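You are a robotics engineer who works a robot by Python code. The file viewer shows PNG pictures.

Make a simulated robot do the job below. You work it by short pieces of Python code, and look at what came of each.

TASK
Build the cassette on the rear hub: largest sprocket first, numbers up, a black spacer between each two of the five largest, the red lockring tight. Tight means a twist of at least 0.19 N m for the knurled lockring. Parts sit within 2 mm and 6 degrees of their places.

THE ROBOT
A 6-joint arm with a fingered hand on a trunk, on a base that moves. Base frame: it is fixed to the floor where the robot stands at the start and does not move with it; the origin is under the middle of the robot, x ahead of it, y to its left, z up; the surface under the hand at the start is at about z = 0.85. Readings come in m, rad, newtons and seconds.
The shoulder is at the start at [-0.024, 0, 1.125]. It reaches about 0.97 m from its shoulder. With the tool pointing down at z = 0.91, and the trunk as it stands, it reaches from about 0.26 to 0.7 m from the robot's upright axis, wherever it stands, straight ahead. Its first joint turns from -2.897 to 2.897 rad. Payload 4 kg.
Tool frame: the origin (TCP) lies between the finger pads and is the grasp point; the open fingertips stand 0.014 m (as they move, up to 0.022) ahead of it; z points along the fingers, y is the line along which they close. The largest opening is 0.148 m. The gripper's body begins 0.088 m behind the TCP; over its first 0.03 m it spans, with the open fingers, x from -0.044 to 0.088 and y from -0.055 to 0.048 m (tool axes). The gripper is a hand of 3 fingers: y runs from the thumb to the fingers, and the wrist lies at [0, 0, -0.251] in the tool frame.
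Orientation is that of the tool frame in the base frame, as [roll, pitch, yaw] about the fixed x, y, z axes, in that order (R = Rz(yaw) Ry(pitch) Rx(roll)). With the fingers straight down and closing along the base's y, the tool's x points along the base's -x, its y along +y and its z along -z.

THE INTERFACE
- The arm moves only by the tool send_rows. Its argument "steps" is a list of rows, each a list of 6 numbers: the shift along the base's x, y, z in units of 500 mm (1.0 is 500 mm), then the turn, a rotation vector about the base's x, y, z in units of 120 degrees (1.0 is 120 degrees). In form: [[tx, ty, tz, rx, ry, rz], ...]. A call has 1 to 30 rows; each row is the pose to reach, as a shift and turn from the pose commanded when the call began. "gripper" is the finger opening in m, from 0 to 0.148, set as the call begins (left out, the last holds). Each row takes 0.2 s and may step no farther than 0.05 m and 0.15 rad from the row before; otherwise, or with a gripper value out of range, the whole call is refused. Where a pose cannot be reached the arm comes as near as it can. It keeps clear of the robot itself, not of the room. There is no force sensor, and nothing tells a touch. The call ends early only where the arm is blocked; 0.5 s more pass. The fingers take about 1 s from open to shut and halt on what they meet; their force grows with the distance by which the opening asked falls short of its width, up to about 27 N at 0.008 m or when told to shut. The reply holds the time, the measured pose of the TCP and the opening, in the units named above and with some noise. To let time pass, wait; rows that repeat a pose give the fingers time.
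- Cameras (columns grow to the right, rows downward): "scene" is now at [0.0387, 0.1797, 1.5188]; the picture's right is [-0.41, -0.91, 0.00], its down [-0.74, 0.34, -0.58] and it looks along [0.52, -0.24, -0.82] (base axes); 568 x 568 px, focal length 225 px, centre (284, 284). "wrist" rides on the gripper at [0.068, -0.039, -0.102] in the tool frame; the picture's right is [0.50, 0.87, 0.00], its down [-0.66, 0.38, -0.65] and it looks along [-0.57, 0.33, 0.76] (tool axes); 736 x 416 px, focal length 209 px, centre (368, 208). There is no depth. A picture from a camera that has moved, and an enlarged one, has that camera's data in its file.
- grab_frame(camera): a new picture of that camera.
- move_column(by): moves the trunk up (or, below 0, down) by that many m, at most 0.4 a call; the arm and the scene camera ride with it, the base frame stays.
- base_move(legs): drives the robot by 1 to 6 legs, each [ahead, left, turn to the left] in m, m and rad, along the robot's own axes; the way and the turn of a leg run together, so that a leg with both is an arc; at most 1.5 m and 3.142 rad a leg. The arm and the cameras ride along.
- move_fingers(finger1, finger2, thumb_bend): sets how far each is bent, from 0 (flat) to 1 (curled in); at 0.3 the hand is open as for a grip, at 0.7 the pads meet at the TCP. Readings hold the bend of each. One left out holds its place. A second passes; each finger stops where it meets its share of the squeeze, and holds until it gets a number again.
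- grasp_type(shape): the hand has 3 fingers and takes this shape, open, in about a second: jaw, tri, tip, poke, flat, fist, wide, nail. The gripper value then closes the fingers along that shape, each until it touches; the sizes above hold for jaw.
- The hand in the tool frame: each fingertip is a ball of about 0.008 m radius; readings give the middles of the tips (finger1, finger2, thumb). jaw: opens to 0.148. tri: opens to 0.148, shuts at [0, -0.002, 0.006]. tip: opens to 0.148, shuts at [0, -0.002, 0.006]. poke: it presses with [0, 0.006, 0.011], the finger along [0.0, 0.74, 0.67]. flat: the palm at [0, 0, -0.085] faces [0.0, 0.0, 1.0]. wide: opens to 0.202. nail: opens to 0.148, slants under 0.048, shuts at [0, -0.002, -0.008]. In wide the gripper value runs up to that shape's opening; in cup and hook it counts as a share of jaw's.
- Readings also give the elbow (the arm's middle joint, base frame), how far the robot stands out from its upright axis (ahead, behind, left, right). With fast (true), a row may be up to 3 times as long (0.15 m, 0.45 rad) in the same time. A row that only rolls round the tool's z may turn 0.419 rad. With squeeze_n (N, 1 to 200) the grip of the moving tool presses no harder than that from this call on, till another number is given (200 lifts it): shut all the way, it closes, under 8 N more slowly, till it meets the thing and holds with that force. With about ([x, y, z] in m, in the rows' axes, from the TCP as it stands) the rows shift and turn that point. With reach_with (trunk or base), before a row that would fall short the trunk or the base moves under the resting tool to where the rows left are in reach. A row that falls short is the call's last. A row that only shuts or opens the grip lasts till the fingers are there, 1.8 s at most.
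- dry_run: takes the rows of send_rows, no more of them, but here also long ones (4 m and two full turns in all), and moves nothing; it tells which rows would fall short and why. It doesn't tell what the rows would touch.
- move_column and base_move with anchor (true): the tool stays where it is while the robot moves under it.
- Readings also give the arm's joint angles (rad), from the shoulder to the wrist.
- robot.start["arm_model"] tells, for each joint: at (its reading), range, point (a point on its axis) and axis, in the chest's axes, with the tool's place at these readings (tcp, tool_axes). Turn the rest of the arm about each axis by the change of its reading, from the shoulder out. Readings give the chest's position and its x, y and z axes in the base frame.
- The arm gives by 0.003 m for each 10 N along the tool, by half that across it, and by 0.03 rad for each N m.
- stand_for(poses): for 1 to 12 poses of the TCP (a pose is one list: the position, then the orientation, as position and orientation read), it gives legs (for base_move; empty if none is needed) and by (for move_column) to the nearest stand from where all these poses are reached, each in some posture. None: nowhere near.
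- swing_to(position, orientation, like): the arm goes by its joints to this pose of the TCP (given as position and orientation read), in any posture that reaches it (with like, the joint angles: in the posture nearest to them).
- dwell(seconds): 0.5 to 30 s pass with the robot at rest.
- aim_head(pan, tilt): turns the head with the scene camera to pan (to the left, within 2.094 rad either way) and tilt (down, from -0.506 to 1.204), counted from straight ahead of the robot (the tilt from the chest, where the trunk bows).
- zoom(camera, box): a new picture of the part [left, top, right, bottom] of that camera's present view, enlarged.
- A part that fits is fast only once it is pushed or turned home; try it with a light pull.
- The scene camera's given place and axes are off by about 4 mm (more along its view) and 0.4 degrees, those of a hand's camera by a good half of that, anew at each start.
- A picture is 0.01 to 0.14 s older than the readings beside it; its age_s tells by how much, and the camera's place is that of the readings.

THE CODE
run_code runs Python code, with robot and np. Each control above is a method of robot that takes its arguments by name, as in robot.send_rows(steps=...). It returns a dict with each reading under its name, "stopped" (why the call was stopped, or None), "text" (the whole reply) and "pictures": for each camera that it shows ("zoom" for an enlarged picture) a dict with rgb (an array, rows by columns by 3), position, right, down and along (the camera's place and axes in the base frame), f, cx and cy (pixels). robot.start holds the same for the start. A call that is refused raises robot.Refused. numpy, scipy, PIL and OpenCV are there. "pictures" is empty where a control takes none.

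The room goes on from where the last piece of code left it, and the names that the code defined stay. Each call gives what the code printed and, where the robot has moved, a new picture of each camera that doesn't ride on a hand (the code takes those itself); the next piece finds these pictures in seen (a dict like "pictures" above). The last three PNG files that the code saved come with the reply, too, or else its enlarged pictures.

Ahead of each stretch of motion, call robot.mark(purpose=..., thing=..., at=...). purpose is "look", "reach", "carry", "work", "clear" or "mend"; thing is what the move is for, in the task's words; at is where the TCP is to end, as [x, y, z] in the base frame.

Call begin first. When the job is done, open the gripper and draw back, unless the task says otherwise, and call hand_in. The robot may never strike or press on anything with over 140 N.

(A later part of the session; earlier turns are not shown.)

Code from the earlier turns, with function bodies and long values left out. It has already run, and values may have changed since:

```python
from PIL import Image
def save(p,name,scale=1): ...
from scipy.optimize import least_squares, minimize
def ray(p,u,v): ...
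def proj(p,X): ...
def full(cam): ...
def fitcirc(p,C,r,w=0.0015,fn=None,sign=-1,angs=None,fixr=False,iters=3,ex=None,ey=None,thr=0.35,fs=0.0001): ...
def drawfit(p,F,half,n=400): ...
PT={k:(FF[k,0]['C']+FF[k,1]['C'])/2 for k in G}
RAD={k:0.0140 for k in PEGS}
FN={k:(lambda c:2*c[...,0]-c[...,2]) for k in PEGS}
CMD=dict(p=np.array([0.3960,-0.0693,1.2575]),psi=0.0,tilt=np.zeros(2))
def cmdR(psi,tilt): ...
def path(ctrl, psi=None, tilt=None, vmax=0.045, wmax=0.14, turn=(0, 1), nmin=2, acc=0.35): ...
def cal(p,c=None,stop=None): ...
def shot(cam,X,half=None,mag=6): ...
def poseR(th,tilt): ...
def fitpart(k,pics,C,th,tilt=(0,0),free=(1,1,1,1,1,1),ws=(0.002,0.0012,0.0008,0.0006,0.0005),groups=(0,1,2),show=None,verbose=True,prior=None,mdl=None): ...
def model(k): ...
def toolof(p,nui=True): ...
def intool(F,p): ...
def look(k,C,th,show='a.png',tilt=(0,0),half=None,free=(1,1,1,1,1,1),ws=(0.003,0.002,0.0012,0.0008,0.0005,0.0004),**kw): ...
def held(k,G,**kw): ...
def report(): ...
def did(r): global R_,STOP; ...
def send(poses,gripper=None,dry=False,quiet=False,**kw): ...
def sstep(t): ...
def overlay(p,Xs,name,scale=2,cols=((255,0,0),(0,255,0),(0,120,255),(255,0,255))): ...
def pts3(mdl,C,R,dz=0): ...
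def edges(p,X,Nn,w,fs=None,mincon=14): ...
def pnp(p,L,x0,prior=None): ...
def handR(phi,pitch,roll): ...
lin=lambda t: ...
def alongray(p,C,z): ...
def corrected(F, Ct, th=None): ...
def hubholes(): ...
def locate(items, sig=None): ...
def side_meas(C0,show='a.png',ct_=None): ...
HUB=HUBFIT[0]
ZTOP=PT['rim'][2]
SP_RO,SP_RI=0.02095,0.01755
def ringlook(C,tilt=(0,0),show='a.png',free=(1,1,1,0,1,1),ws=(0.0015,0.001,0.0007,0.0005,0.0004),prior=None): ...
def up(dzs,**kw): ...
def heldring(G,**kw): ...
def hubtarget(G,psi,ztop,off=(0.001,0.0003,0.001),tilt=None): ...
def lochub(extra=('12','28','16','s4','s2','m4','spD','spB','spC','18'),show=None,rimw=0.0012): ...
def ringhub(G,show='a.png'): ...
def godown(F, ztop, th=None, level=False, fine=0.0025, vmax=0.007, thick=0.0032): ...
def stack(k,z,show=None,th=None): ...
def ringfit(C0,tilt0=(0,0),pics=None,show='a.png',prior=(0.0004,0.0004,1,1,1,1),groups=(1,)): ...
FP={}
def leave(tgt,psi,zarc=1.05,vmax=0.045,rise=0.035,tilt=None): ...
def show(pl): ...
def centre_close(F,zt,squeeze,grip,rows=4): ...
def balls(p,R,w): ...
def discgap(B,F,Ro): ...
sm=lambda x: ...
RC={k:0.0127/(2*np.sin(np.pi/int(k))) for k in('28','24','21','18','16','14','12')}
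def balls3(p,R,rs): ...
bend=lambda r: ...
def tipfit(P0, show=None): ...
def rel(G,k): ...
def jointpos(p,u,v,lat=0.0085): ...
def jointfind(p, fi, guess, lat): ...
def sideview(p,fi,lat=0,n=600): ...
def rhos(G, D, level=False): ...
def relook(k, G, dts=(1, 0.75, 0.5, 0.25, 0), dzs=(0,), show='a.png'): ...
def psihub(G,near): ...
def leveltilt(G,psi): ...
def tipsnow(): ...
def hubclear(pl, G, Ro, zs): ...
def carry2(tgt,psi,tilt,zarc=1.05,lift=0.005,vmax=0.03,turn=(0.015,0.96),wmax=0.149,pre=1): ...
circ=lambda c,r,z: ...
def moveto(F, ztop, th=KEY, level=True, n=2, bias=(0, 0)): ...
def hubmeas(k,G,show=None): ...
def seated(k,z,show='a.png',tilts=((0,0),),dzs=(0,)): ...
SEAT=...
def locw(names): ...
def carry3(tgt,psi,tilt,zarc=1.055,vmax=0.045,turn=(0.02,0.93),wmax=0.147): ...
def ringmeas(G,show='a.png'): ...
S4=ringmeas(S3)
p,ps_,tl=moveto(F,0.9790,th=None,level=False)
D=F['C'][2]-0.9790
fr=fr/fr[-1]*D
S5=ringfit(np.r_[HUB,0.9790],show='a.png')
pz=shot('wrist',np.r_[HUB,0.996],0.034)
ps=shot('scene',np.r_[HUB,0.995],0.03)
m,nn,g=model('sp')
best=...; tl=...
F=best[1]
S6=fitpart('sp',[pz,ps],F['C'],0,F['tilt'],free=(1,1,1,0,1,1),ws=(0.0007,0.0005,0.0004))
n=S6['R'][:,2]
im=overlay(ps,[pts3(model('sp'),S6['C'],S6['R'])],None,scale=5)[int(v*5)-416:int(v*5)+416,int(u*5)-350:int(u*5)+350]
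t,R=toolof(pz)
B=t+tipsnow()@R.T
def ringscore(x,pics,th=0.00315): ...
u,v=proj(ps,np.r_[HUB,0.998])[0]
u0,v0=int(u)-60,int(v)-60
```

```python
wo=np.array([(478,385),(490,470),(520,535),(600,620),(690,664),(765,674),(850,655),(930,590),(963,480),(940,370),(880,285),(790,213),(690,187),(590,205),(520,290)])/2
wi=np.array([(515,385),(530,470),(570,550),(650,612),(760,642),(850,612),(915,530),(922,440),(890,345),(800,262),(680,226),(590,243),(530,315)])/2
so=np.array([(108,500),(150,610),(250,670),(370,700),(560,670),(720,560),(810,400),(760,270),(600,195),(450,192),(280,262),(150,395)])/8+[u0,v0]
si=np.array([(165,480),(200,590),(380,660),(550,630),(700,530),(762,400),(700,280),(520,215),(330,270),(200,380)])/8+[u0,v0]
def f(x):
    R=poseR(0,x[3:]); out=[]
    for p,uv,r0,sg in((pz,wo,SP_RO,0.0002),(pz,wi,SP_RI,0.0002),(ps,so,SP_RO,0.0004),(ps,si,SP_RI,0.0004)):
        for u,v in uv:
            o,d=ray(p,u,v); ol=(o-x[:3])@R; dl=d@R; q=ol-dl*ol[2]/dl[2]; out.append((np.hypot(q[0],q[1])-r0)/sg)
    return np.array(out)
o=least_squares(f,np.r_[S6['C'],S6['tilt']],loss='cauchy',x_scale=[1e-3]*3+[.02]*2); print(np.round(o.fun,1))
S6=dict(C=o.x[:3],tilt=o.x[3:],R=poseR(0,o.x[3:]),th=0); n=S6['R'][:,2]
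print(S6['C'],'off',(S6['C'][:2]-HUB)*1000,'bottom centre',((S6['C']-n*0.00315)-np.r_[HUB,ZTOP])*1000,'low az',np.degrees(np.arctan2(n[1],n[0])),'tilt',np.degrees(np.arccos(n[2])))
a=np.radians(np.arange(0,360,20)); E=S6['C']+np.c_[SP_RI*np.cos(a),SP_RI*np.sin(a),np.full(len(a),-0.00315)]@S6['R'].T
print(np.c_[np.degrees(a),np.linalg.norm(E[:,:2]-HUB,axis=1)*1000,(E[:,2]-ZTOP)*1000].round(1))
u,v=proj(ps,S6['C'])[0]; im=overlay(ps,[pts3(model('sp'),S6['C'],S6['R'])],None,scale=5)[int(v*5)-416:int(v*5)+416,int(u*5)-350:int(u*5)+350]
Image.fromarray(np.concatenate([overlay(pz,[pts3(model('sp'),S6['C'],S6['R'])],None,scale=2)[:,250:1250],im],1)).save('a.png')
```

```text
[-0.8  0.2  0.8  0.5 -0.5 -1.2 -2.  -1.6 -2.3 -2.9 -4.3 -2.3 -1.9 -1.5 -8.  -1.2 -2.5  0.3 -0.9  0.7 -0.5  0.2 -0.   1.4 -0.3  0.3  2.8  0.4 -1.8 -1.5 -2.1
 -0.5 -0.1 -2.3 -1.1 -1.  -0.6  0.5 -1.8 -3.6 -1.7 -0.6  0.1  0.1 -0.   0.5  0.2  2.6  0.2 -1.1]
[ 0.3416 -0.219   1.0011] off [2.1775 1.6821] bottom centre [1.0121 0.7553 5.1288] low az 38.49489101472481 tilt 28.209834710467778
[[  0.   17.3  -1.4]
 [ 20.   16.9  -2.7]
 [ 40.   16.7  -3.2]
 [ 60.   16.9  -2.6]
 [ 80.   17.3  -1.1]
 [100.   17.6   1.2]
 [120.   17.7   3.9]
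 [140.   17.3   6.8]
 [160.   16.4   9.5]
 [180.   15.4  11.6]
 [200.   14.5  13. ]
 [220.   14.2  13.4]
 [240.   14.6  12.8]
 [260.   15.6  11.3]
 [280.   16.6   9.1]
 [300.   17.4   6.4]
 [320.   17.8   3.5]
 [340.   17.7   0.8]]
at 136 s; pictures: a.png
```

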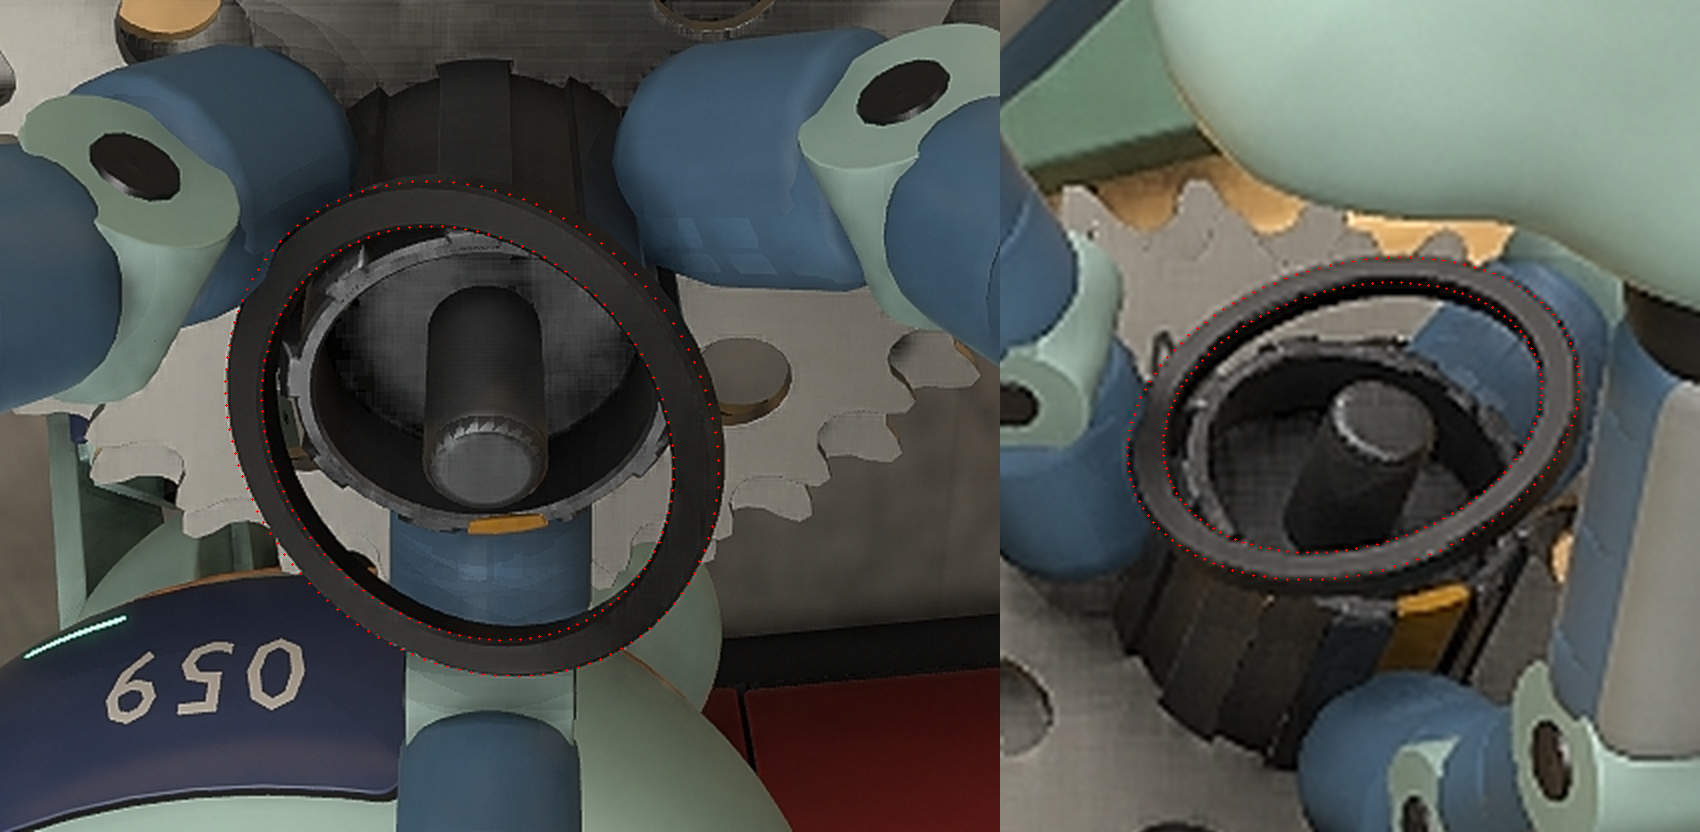

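```python
robot.mark(purpose='mend',thing='black spacer',at=[float(CMD['p'][0]),float(CMD['p'][1]),1.021])
up([0,0.006,0.02,0.034,0.040],gripper=0.058)
lochub()
pz=shot('wrist',np.r_[HUB,0.985],0.04); ps=shot('scene',np.r_[HUB,0.985],0.04)
def bright(p,g=0.6,scale=2): return np.array(Image.fromarray(np.clip((p['rgb']/255.)**g*255,0,255).astype(np.uint8)).resize((int(p['rgb'].shape[1]*scale),int(p['rgb'].shape[0]*scale)),Image.LANCZOS))
def both(X,name='a.png',half=0.04):
    pz=shot('wrist',X,half); ps=shot('scene',X,0.03); u,v=proj(ps,X)[0]
    Image.fromarray(np.concatenate([bright(pz)[:,250:1250],bright(ps,0.7,5)[int(v*5)-416:int(v*5)+416,int(u*5)-350:int(u*5)+350]],1)).save(name); return pz,ps
pz,ps=both(np.r_[HUB,0.985])
```

```text
stop 78 t 138.3 cmd [ 0.3386 -0.2206  1.0212] -226.0 read-cmd mm [1.  0.9 1.8] mrad [-1.7  4.7 -5.1] w 0.0584 q [0.483, 0.002, 0.0, 2.244, 0.08, 0.784, 1.836] chest [-0.0037, -0.0621, 1.1294]
  tips [[0.032, 0.018, 0.0054], [-0.0318, 0.0192, 0.0061], [0.0, -0.0364, 0.0055]] [0.55, 0.54, 0.54]
s2 spD spB nui [ 0.02 -0.72 -0.12  1.85 -0.16  0.43] res [ 0.1  0.1  0.1 -0.1 -0.2 -0.1  0.  -0.2]
axle 4.24 97 rim 91 0.14
nui [ 0.06 -0.99 -0.2   1.64  0.06 -0.4 ] res [ 0.2  0.3 -0.1 -0.  -0.2 -0.1 -0.5  1.4  0.4 -1.4]
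at 138 s; pictures: scene, a.png
```

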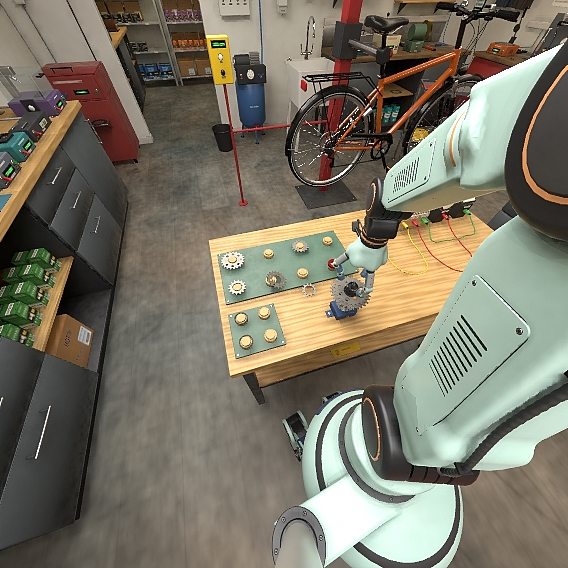

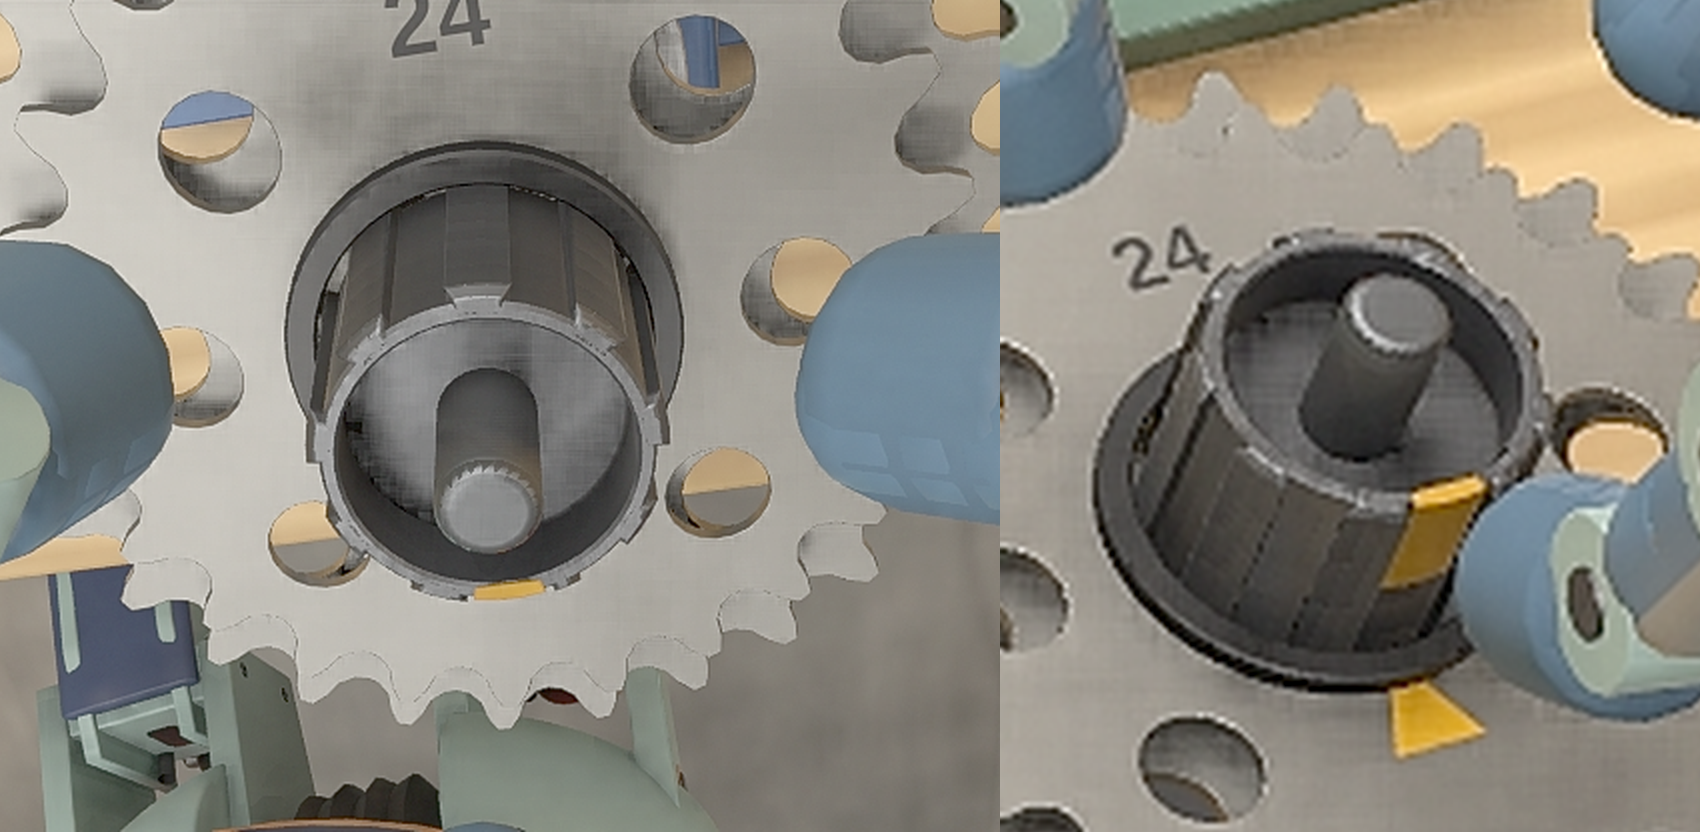

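```python
S7=ringfit(np.r_[HUB,0.9706],show='a.png')
F=seated('24',0.9674,show=None)
pz=shot('wrist',np.r_[HUB,0.9706],0.03); ps=shot('scene',np.r_[HUB,0.9706],0.03); print(FP['21'] if isinstance(FP['21'],dict) and 0 else {k:FP['21'][k] for k in('C','th')})
```

```text
sp C [ 339.27 -220.1   970.58] th 0.0 tilt deg [-3.97 -0.14] sd [0.02 0.01 0.04 0.   2.1  1.86]
    [(1, 49, 120, 0.034, 0.114)]
    [(1, 44, 120, -0.033, 0.446)]
score 262 360
24 C [ 339.09 -220.68  967.68] th 172.25 tilt deg [0.04 0.17] sd [0.02 0.01 0.05 0.3  0.92 0.88]
    [(1, 145, 216, -0.01, 0.051), (2, 113, 144, -0.084, 0.096)]
{'C': array([0.685 , 0.0489, 0.8747]), 'th': np.float64(71.01966159822219)}
at 138 s; pictures: a.png
```

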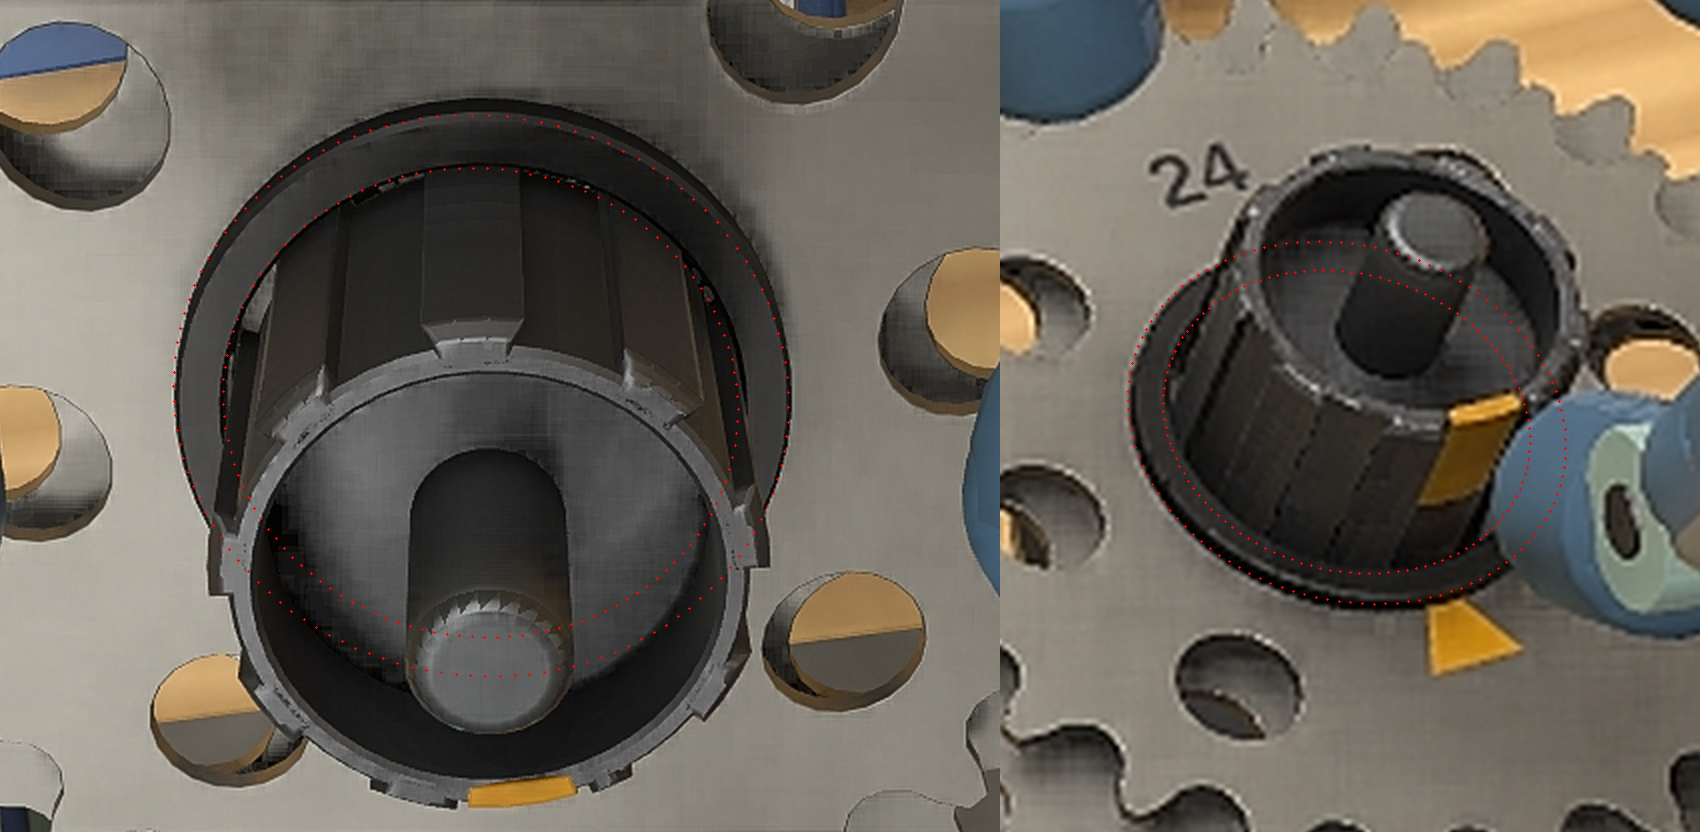

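```python
def ringcheck(z,name='a.png'):
    pz=shot('wrist',np.r_[HUB,z],0.03); ps=shot('scene',np.r_[HUB,z],0.03)
    F=fitpart('sp',[pz],np.r_[HUB,z],0,(0,0),groups=(1,),free=(1,1,0,0,0,0),ws=(0.0007,0.0005,0.0004))
    a=np.linspace(0,6.283,90); X=[circ(F['C'],SP_RO,z),circ(F['C'],SP_RO,z-0.00315)]
    b=lambda p:dict(p,rgb=np.clip((p['rgb']/255.)**0.6*255,0,255).astype(np.uint8))
    u,v=proj(ps,F['C'])[0]; im=overlay(b(ps),X,None,scale=5)[int(v*5)-416:int(v*5)+416,int(u*5)-350:int(u*5)+350]
    Image.fromarray(np.concatenate([overlay(b(pz),X,None,scale=2)[:,250:1250],im],1)).save(name)
a=np.linspace(0,6.283,90); circ=lambda c,r,z,a=a:np.c_[c[0]+r*np.cos(a),c[1]+r*np.sin(a),np.full(len(a),z)]
ringcheck(0.9707)
```

```text
sp C [ 339.32 -220.34  970.7 ] th 0.0 tilt deg [0. 0.] sd [0.01 0.01 0.   0.   0.   0.  ]
    [(1, 67, 120, 0.008, 0.026)]
at 138 s; pictures: a.png
```

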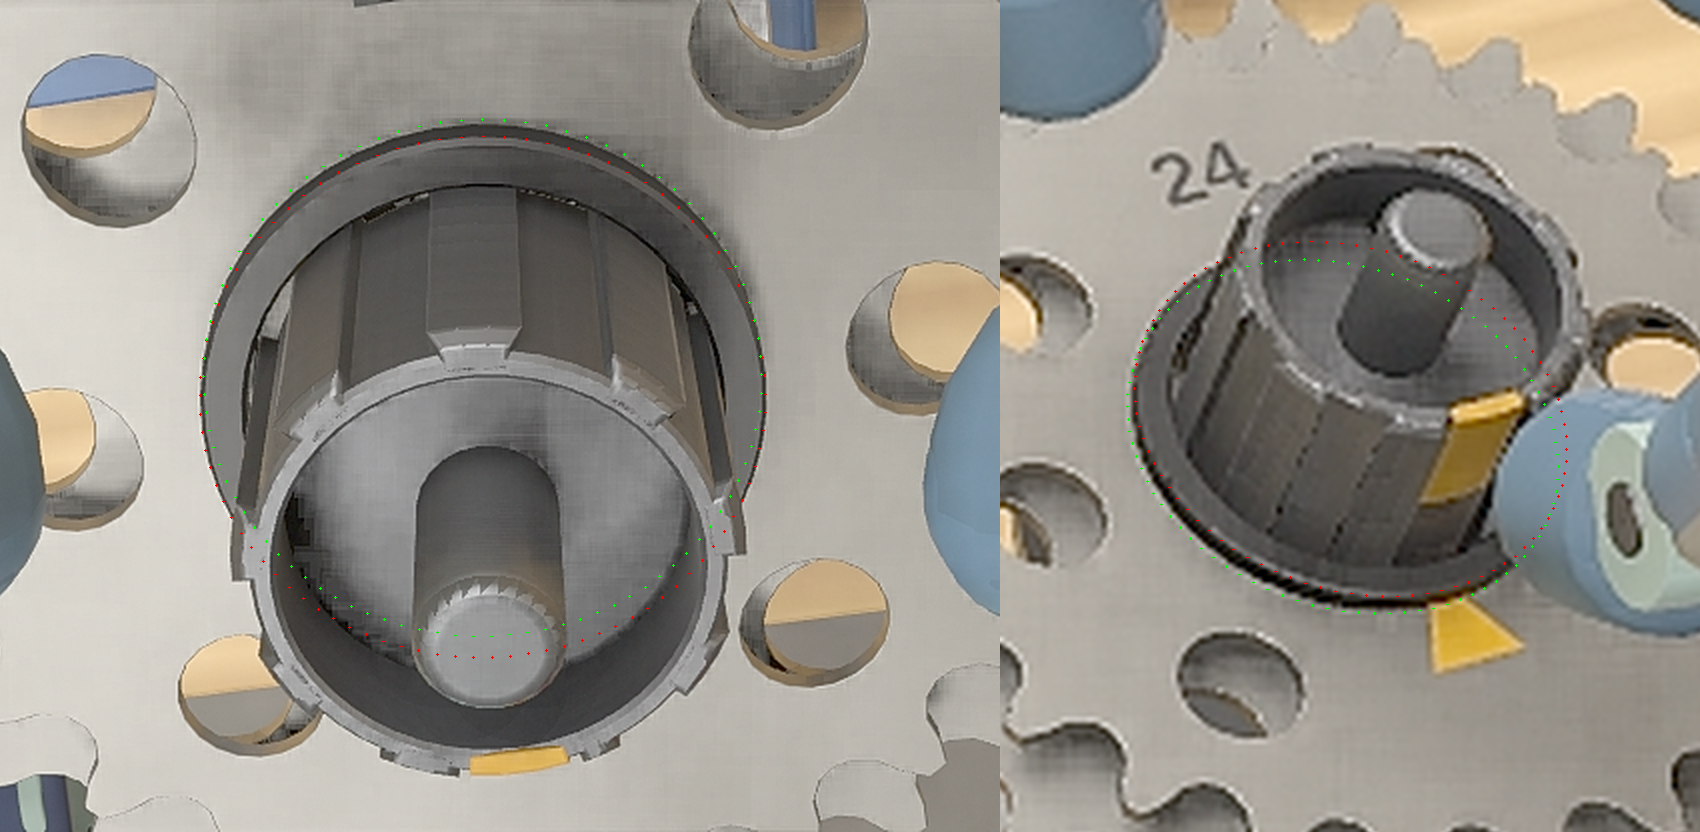

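```python
SEAT['24']=dict(C=np.array([0.33915,-0.2207,0.9675]),th=172.3)
def picktarget(C,psi,d,h,off=(0.0013,0.001,0.0017),thick=0.0018):
    ct=np.array([0,d,0.0061-h-thick]); return np.array(C)-cmdR(psi,(0,0))@ct-np.array(off)
k='21'; psi=-222; tgt=picktarget([0.6850,0.0489,0.8746],psi,0.013,0.0046); p=CMD['p']
pl=path([p+[0.004,0.003,0.02],np.r_[(p*0.75+tgt*0.25)[:2],1.05],np.r_[(p*0.25+tgt*0.75)[:2],1.0],tgt+[0,0,0.07],tgt+[0,0,0.022],tgt],psi=psi,tilt=(0,0),turn=(0.05,0.9),vmax=0.045); show(pl); send(pl,dry=True)
```

```text
14 0.348 -0.213 1.033 -226 r0.011 | 0.373 -0.194 1.041 -225 r0.043 | 0.407 -0.167 1.042 -225 r0.087 | 0.442 -0.140 1.039 -225 r0.131 | 0.476 -0.113 1.033 -224 r0.174 | 0.510 -0.086 1.025 -224 r0.217 | 0.543 -0.060 1.015 -223 r0.260 | 0.577 -0.033 1.004 -223 r0.302 | 0.609 -0.008 0.990 -222 r0.344 | 0.641 0.017 0.973 -222 r0.384 | 0.670 0.040 0.950 -222 r0.421 | 0.689 0.055 0.914 -222 r0.445 | 0.692 0.057 0.886 -222 r0.449 | 0.692 0.058 0.873 -222 r0.449
every row is in reach
fingertips at the last pose, as now bent (base frame): [[0.705, 0.023, 0.869], [0.657, 0.065, 0.868], [0.718, 0.084, 0.868]]
at 138 s; pictures: scene
```

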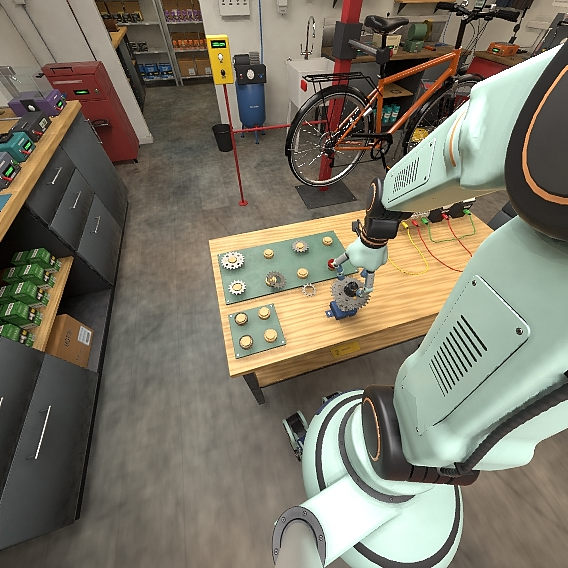

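```python
pl=pl[:-1]+[(pl[-1][0]+[0,0,0.003],psi,np.zeros(2)),pl[-1]]
robot.mark(purpose='reach',thing='21-tooth sprocket',at=[float(x) for x in tgt])
send(pl,gripper=0.104,squeeze_n=7)
A1=look('21',[0.6850,0.0489,0.8746],71.0,show='a.png'); rel(A1,'21'); print(rhos(A1,RC['21']+np.array([0.0055,0.0055,0.0058])))
save(cal(dict(full('wrist'),cam='wrist')),'b.png',1.5)
```

```text
stop 79 t 141.7 cmd [0.6924 0.0576 0.8726] -222.0 read-cmd mm [ 1.7 -0.4  2.1] mrad [-0.5  1.8 -2. ] w 0.1008 q [-0.187, 1.004, 0.0, 0.911, -0.028, 1.1, 2.498] chest [-0.0038, -0.0622, 1.1294]
  tips [[0.0522, 0.0304, 0.0058], [-0.0508, 0.0304, 0.0065], [0.0006, -0.06, 0.0055]] [0.42, 0.42, 0.43]
21 C [684.44  48.16 875.38] th 70.95 tilt deg [-0.06  0.09] sd [0.01 0.   0.02 0.18 0.27 0.29]
    [(0, 130, 161, -0.01, 0.047), (1, 188, 189, 0.009, 0.036), (2, 143, 144, -0.062, 0.071)]
    [(0, 135, 161, -0.006, 0.022), (1, 57, 189, -0.023, 0.031), (2, 91, 144, -0.09, 0.09)]
  in tool: c mm [-1.62 12.88 -1.02] key -113.22 tilt [-0.04  0.09]
tips: radial [56.6 52.2 72.9] below bottom face [5.  5.7 4.8] gap [ 6.9  3.1 22.7] angle [-131.   86.  -25.]
[[0.0516 5.3313]
 [0.0548 5.2632]
 [0.0355 5.3945]]
at 142 s; pictures: scene, a.png, b.png
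```

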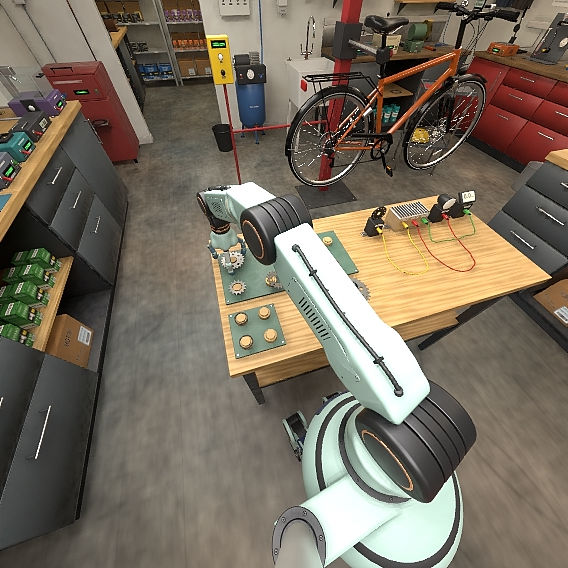

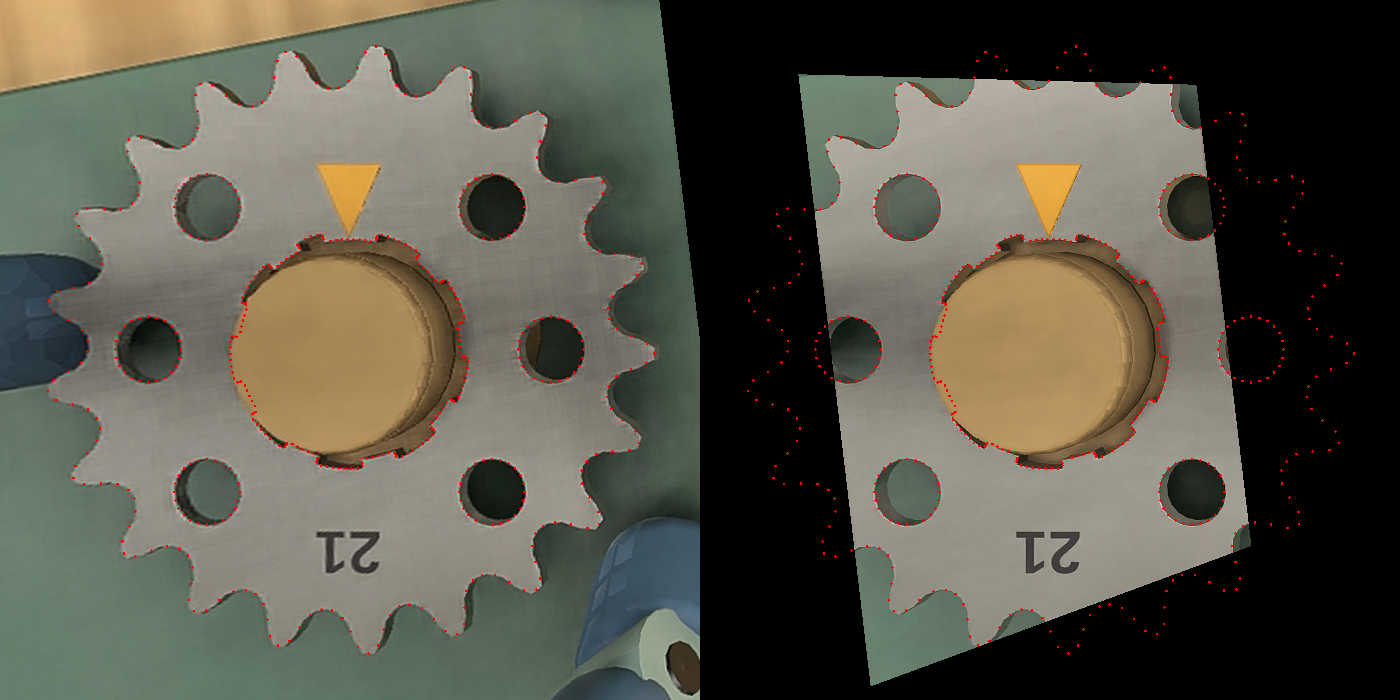

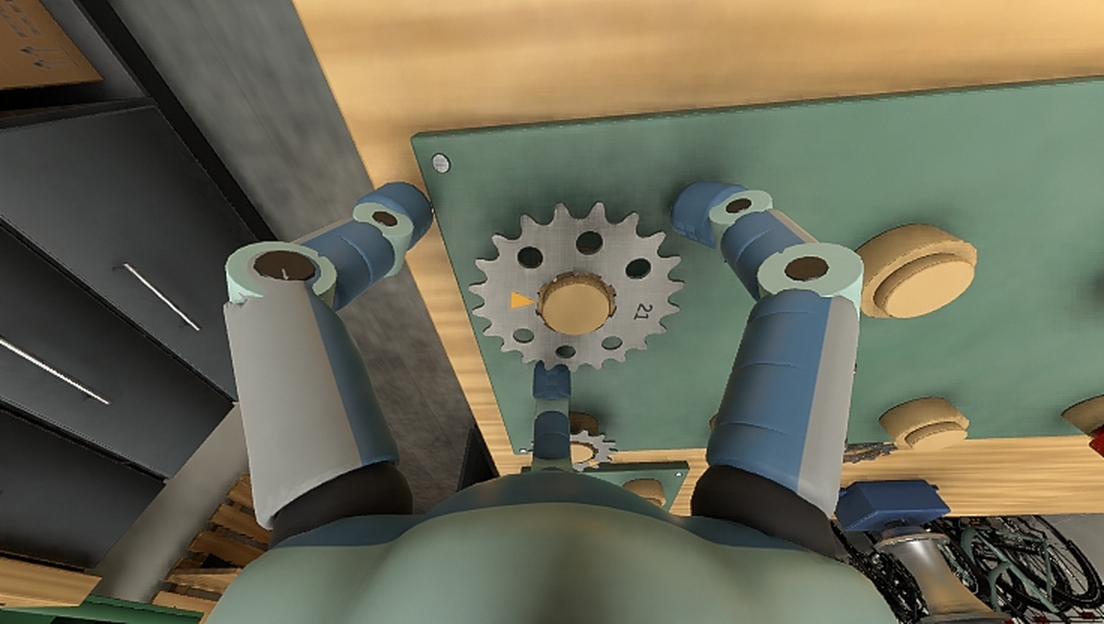

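```python
def cradle(k,G,D):
    rr=rhos(G,RC[k]+np.array(D)); r=robot.move_fingers(finger1=float(bend(rr[0,0])),finger2=float(bend(rr[1,0])),thumb_bend=float(bend(rr[2,0]))); did(r); report()
    print('want',np.round(rr[:,0]*1000,1),'got',np.round(np.hypot(*tipsnow()[:,:2].T)*1000,1)); return rr
rr=cradle('21',A1,[0.0056,0.0056,0.0058])
A2=look('21',A1['C'],A1['th'],tilt=A1['tilt'],show='a.png',ws=(0.003,0.002,0.0012,0.0008,0.0005,0.0004)); rel(A2,'21')
```

```text
stop 80 t 142.9 cmd [0.6924 0.0576 0.8726] -222.0 read-cmd mm [ 1.7 -0.5  2.2] mrad [-2.   3.1 -2. ] w 0.0639 q [-0.187, 1.004, 0.0, 0.913, -0.028, 1.1, 2.498] chest [-0.0037, -0.0621, 1.1294]
  tips [[0.0461, 0.0273, 0.0057], [-0.0487, 0.0285, 0.0056], [0.0008, -0.037, 0.0063]] [0.45, 0.44, 0.54]
want [51.7 54.9 35.5] got [53.6 56.4 37. ]
21 C [684.38  48.1  875.31] th 70.88 tilt deg [-0.05  0.08] sd [0.01 0.   0.02 0.18 0.26 0.29]
    [(0, 132, 161, 0.002, 0.051), (1, 187, 189, 0.009, 0.033), (2, 144, 144, -0.056, 0.063)]
    [(0, 132, 161, -0.007, 0.026), (1, 57, 189, -0.023, 0.028), (2, 88, 144, -0.08, 0.08)]
  in tool: c mm [-1.62 12.95 -0.94] key -113.14 tilt [-0.05  0.11]
tips: radial [49.8 49.6 50. ] below bottom face [4.9 4.7 5.5] gap [0.7 0.4 1.2] angle [-130.   85.  -26.]
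at 143 s; pictures: scene, a.png
```

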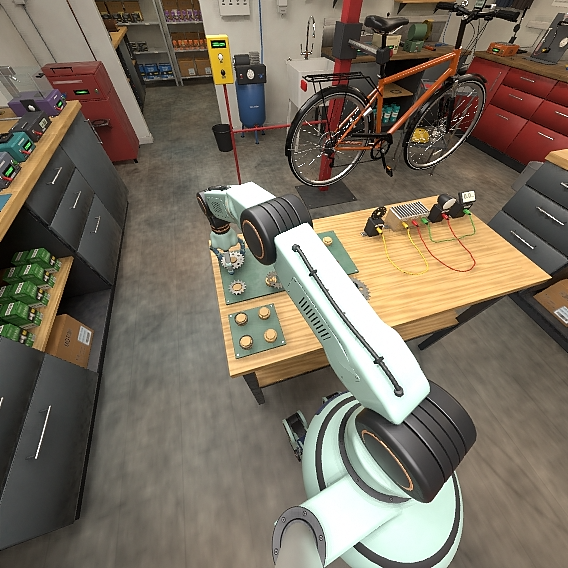

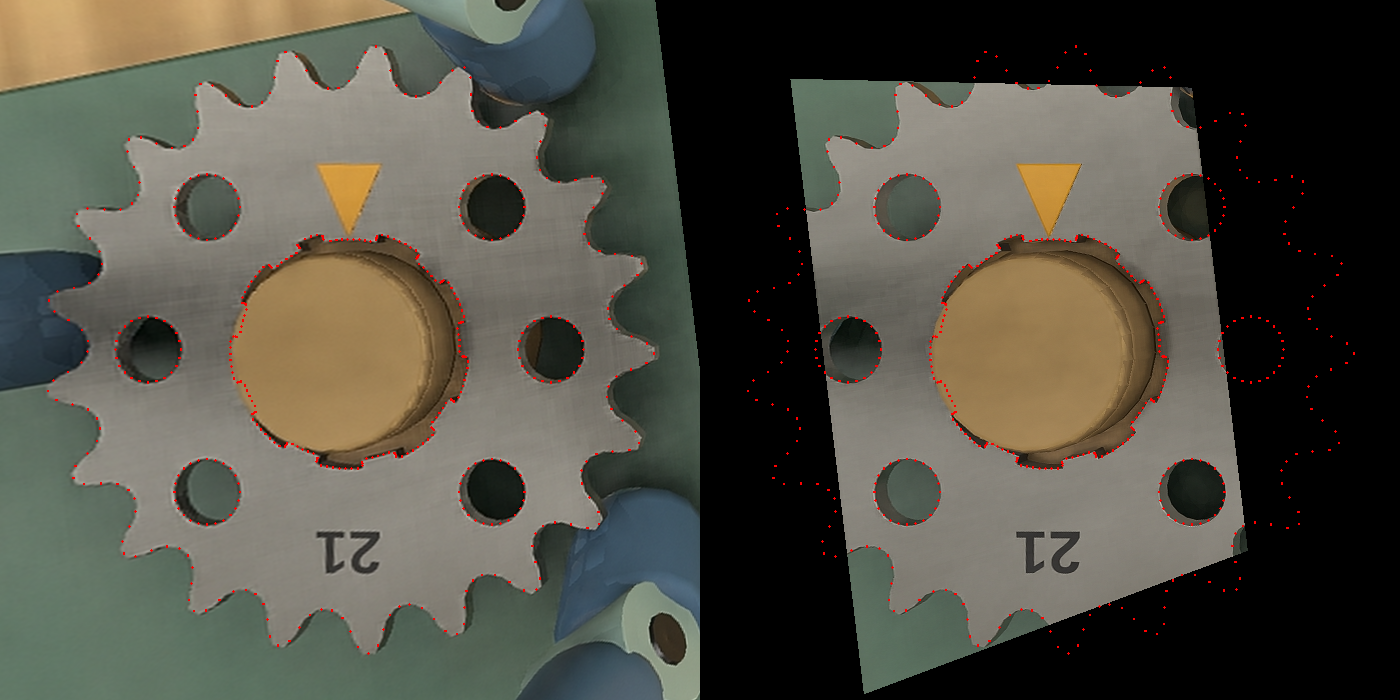

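```python
robot.mark(purpose='carry',thing='21-tooth sprocket',at=[float(HUB[0]),float(HUB[1]),1.0])
up([0.0015,0.004])
A3=held('21',A2,show='a.png',ws=(0.004,0.003,0.002,0.0012,0.0008,0.0005,0.0004)); rel(A3,'21')
```

```text
stop 81 t 143.7 cmd [0.6924 0.0576 0.8766] -222.0 read-cmd mm [1.7 0.5 0.4] mrad [-2.   3.1 -2. ] w 0.0608 q [-0.187, 0.998, 0.0, 0.913, -0.028, 1.103, 2.498] chest [-0.0037, -0.0621, 1.1294]
  tips [[0.044, 0.026, 0.0055], [-0.0487, 0.0285, 0.0056], [-0.0001, -0.0353, 0.0056]] [0.46, 0.44, 0.56]
21 C [683.11  46.97 877.23] th 71.38 tilt deg [-0.14 -0.29] sd [0.01 0.   0.02 0.19 0.27 0.29]
    [(0, 158, 161, 0.03, 0.045), (1, 182, 189, 0.014, 0.047), (2, 139, 144, -0.057, 0.063)]
    [(0, 156, 161, -0.003, 0.03), (1, 57, 189, -0.002, 0.031), (2, 90, 144, -0.092, 0.092)]
  in tool: c mm [-1.9  14.93 -1.2 ] key -113.58 tilt [-0.37  0.24]
tips: radial [47.2 48.8 50.2] below bottom face [5.2 4.6 5.2] gap [-1.1 -0.3  1.3] angle [-127.   83.  -26.]
at 144 s; pictures: scene, a.png
```

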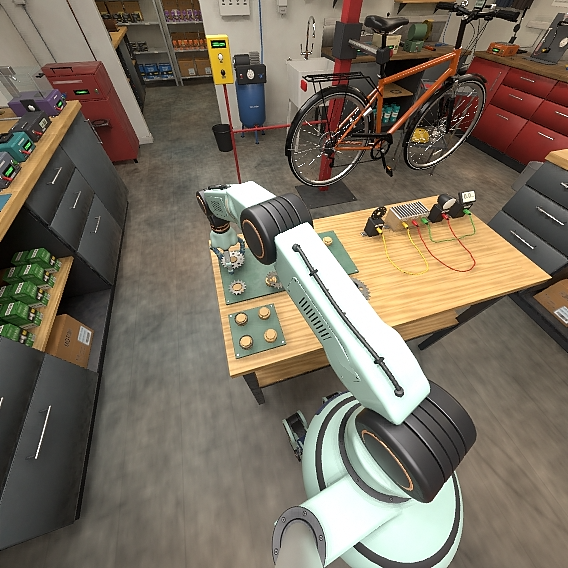

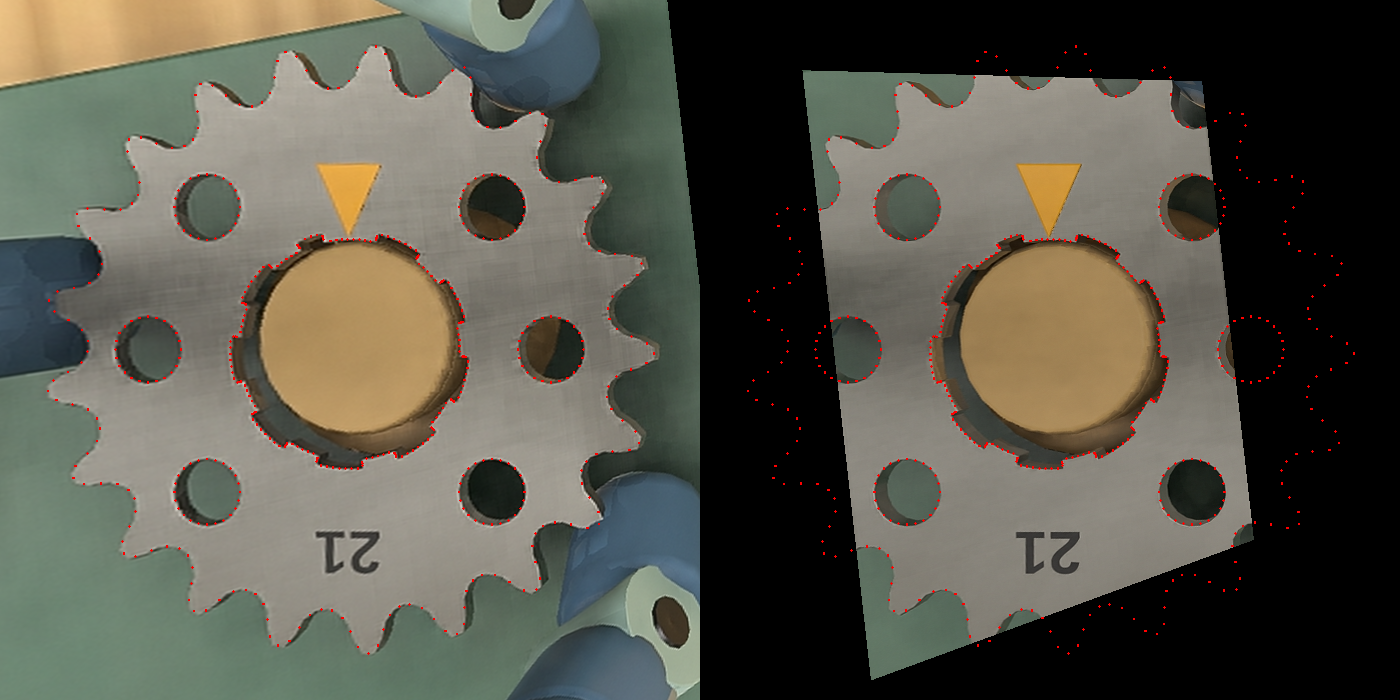

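```python
up([0.002,0.005])
A4=held('21',A3,show=None,verbose=False); rel(A4,'21')
r=robot.dwell(seconds=0.8); did(r); print(np.round(np.hypot(*tipsnow()[:,:2].T)*1000,1))
A4=held('21',A4,show='a.png',verbose=False); rel(A4,'21')
```

```text
stop 82 t 144.7 cmd [0.6924 0.0576 0.8816] -222.0 read-cmd mm [ 1.6 -0.2  2.9] mrad [-0.5  1.8 -2. ] w 0.0646 q [-0.187, 0.99, 0.0, 0.911, -0.028, 1.114, 2.498] chest [-0.0037, -0.0621, 1.1294]
  tips [[0.0475, 0.0293, 0.0052], [-0.0489, 0.0295, 0.0055], [-0.0006, -0.0349, 0.0076]] [0.45, 0.43, 0.56]
  in tool: c mm [-1.74 16.26  0.44] key -113.74 tilt [ 0.09 -6.2 ]
tips: radial [50.8 48.8 51.6] below bottom face [ 4.3  4.7 -0.2] gap [ 1.2 -0.2  1. ] angle [-128.   81.  -25.]
[51.7 56.4 34.2]
  in tool: c mm [-2.42 16.86 -1.2 ] key -112.93 tilt [-1.72 -6.18]
tips: radial [47.5 47.7 51.4] below bottom face [ 8.   5.4 -1.4] gap [ 1.3 -0.5  0.8] angle [-123.   81.  -25.]
at 146 s; pictures: scene, a.png
```

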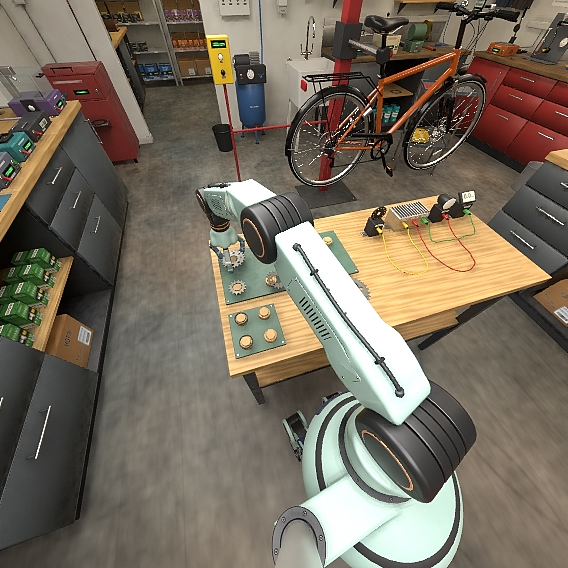

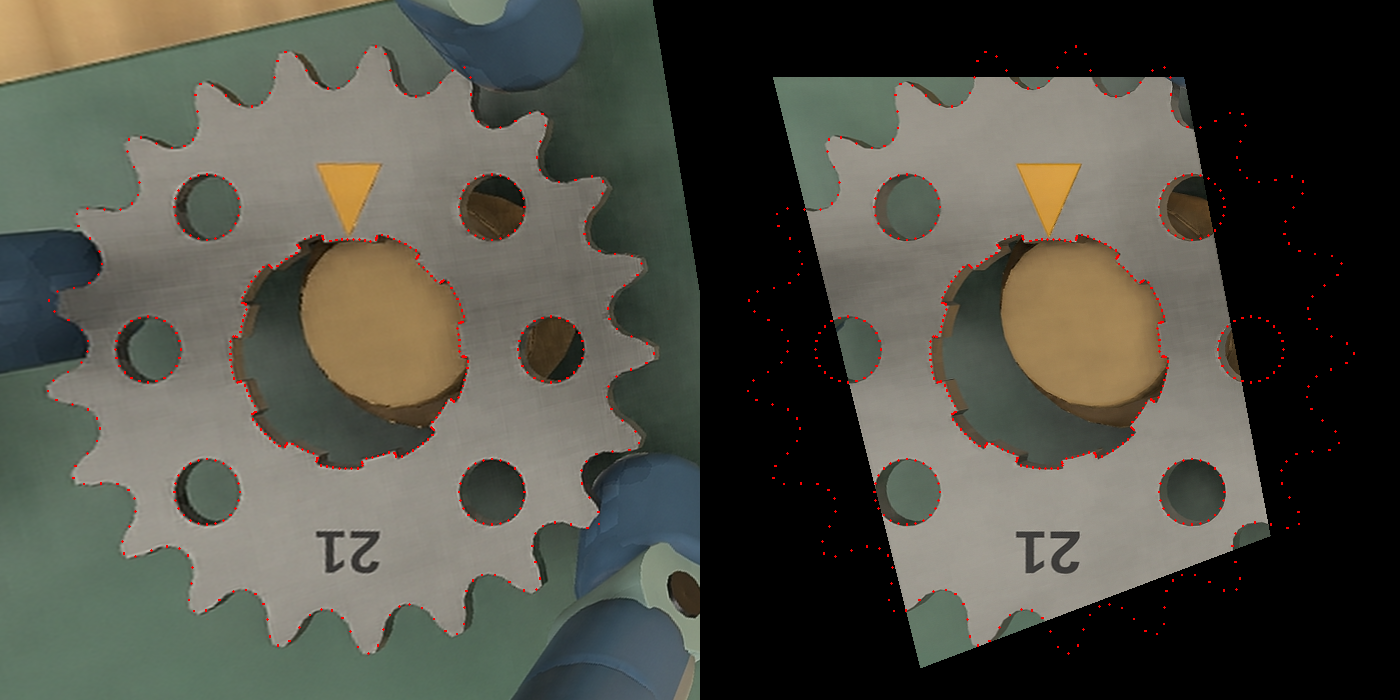

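```python
locw(['28','18','12','14','m1','m2','16'])
A5=held('21',A4,show=None,verbose=True); pc=A5['pc']
F=fitcirc(pc,PT['21'],RAD['21'],0.002,fn=FN['21'],sign=-1,angs=np.radians(np.arange(110,290,3)),fixr=True,iters=4); print(F['C'],F['n'],F['mad'])
Image.fromarray(drawfit(pc,F,0.022,600)).save('a.png'); print('disc-peg',(A5['C']-F['C'])*1000,(A5['C']-PT['21'])*1000)
```

```text
28 13.72 m1 2.81 m2 2.8 nui [ 0.18  0.53 -0.59 -0.9   1.34  1.87] res [ 0.1  0.4 -0.1 -0.1  0.1  0. ]
21 C [681.9   46.53 883.72] th 70.72 tilt deg [-5.9   3.16] sd [0.02 0.   0.02 0.19 0.28 0.3 ]
    [(0, 154, 161, 0.008, 0.045), (1, 184, 189, 0.002, 0.033), (2, 138, 144, -0.065, 0.073)]
    [(0, 160, 161, -0.007, 0.026), (1, 64, 189, -0.01, 0.038), (2, 89, 144, -0.092, 0.092)]
  in tool: c mm [-2.45 16.87 -1.17] key -112.93 tilt [-1.68 -6.21]
[0.6856 0.0492 0.8786] 52 0.10784105746124498
disc-peg [-3.6729 -2.6896  5.0881] [-3.092  -2.435   5.0881]
at 146 s; pictures: a.png
```

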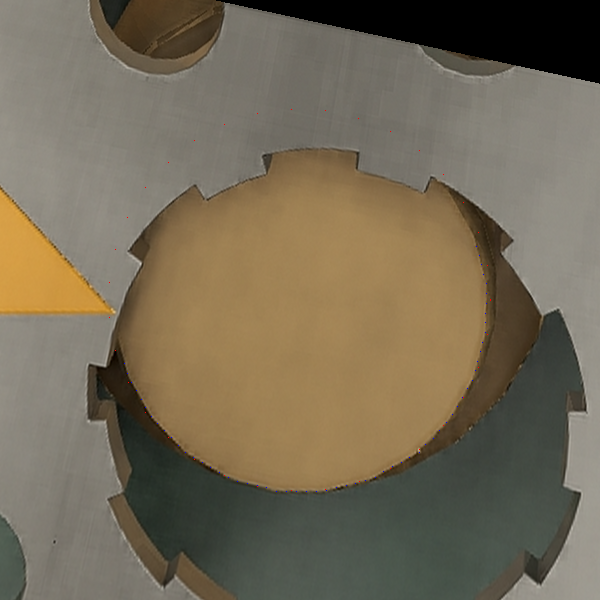

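```python
p0=CMD['p'].copy(); dxy=np.array([0.0033,0.0025])
pl=[(p0+np.r_[dxy*f,-dz/1000],CMD['psi'],CMD['tilt']) for f,dz in((0.7,0),(1,1.2),(1,3.8),(1,6.2))]
robot.mark(purpose='mend',thing='21-tooth sprocket',at=[float(x) for x in pl[-1][0]])
send(pl,squeeze_n=200); print(np.round(np.hypot(*tipsnow()[:,:2].T)*1000,1))
A6=relook('21',dict(A5,C=A5['C']+np.r_[dxy,-0.0062]),dts=(1.5,1,0.5,0),dzs=(0,-0.003)); rel(A6,'21')
```

```text
stop 84 t 146.6 cmd [0.6957 0.0601 0.8754] -222.0 read-cmd mm [2.2 0.9 0.8] mrad [-2.   3.1 -2. ] w 0.0612 q [-0.19, 1.016, 0.0, 0.878, -0.028, 1.122, 2.503] chest [-0.0037, -0.0621, 1.1294]
  tips [[0.0442, 0.024, 0.006], [-0.0478, 0.0283, 0.0054], [0.0004, -0.0354, 0.0053]] [0.46, 0.44, 0.55]
[50.3 55.5 35.4]
score 67 494
21 C [689.66  50.98 879.34] th 65.82 tilt deg [-9.96  4.56] sd [0.05 0.01 0.05 0.54 0.93 0.89]
    [(0, 15, 161, 0.014, 0.269), (1, 23, 189, -0.017, 0.281), (2, 36, 144, -0.02, 0.182)]
    [(0, 9, 161, -0.073, 0.273), (1, 4, 189, -0.038, 0.173), (2, 16, 144, -0.028, 0.18)]
  in tool: c mm [-0.82 12.61 -2.9 ] key -107.99 tilt [ -3.44 -10.32]
tips: radial [45.3 49.6 48.7] below bottom face [11.7  6.3 -2.3] gap [ 4.   1.4 -1.9] angle [-120.   89.  -19.]
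at 147 s; pictures: scene, a.png
```

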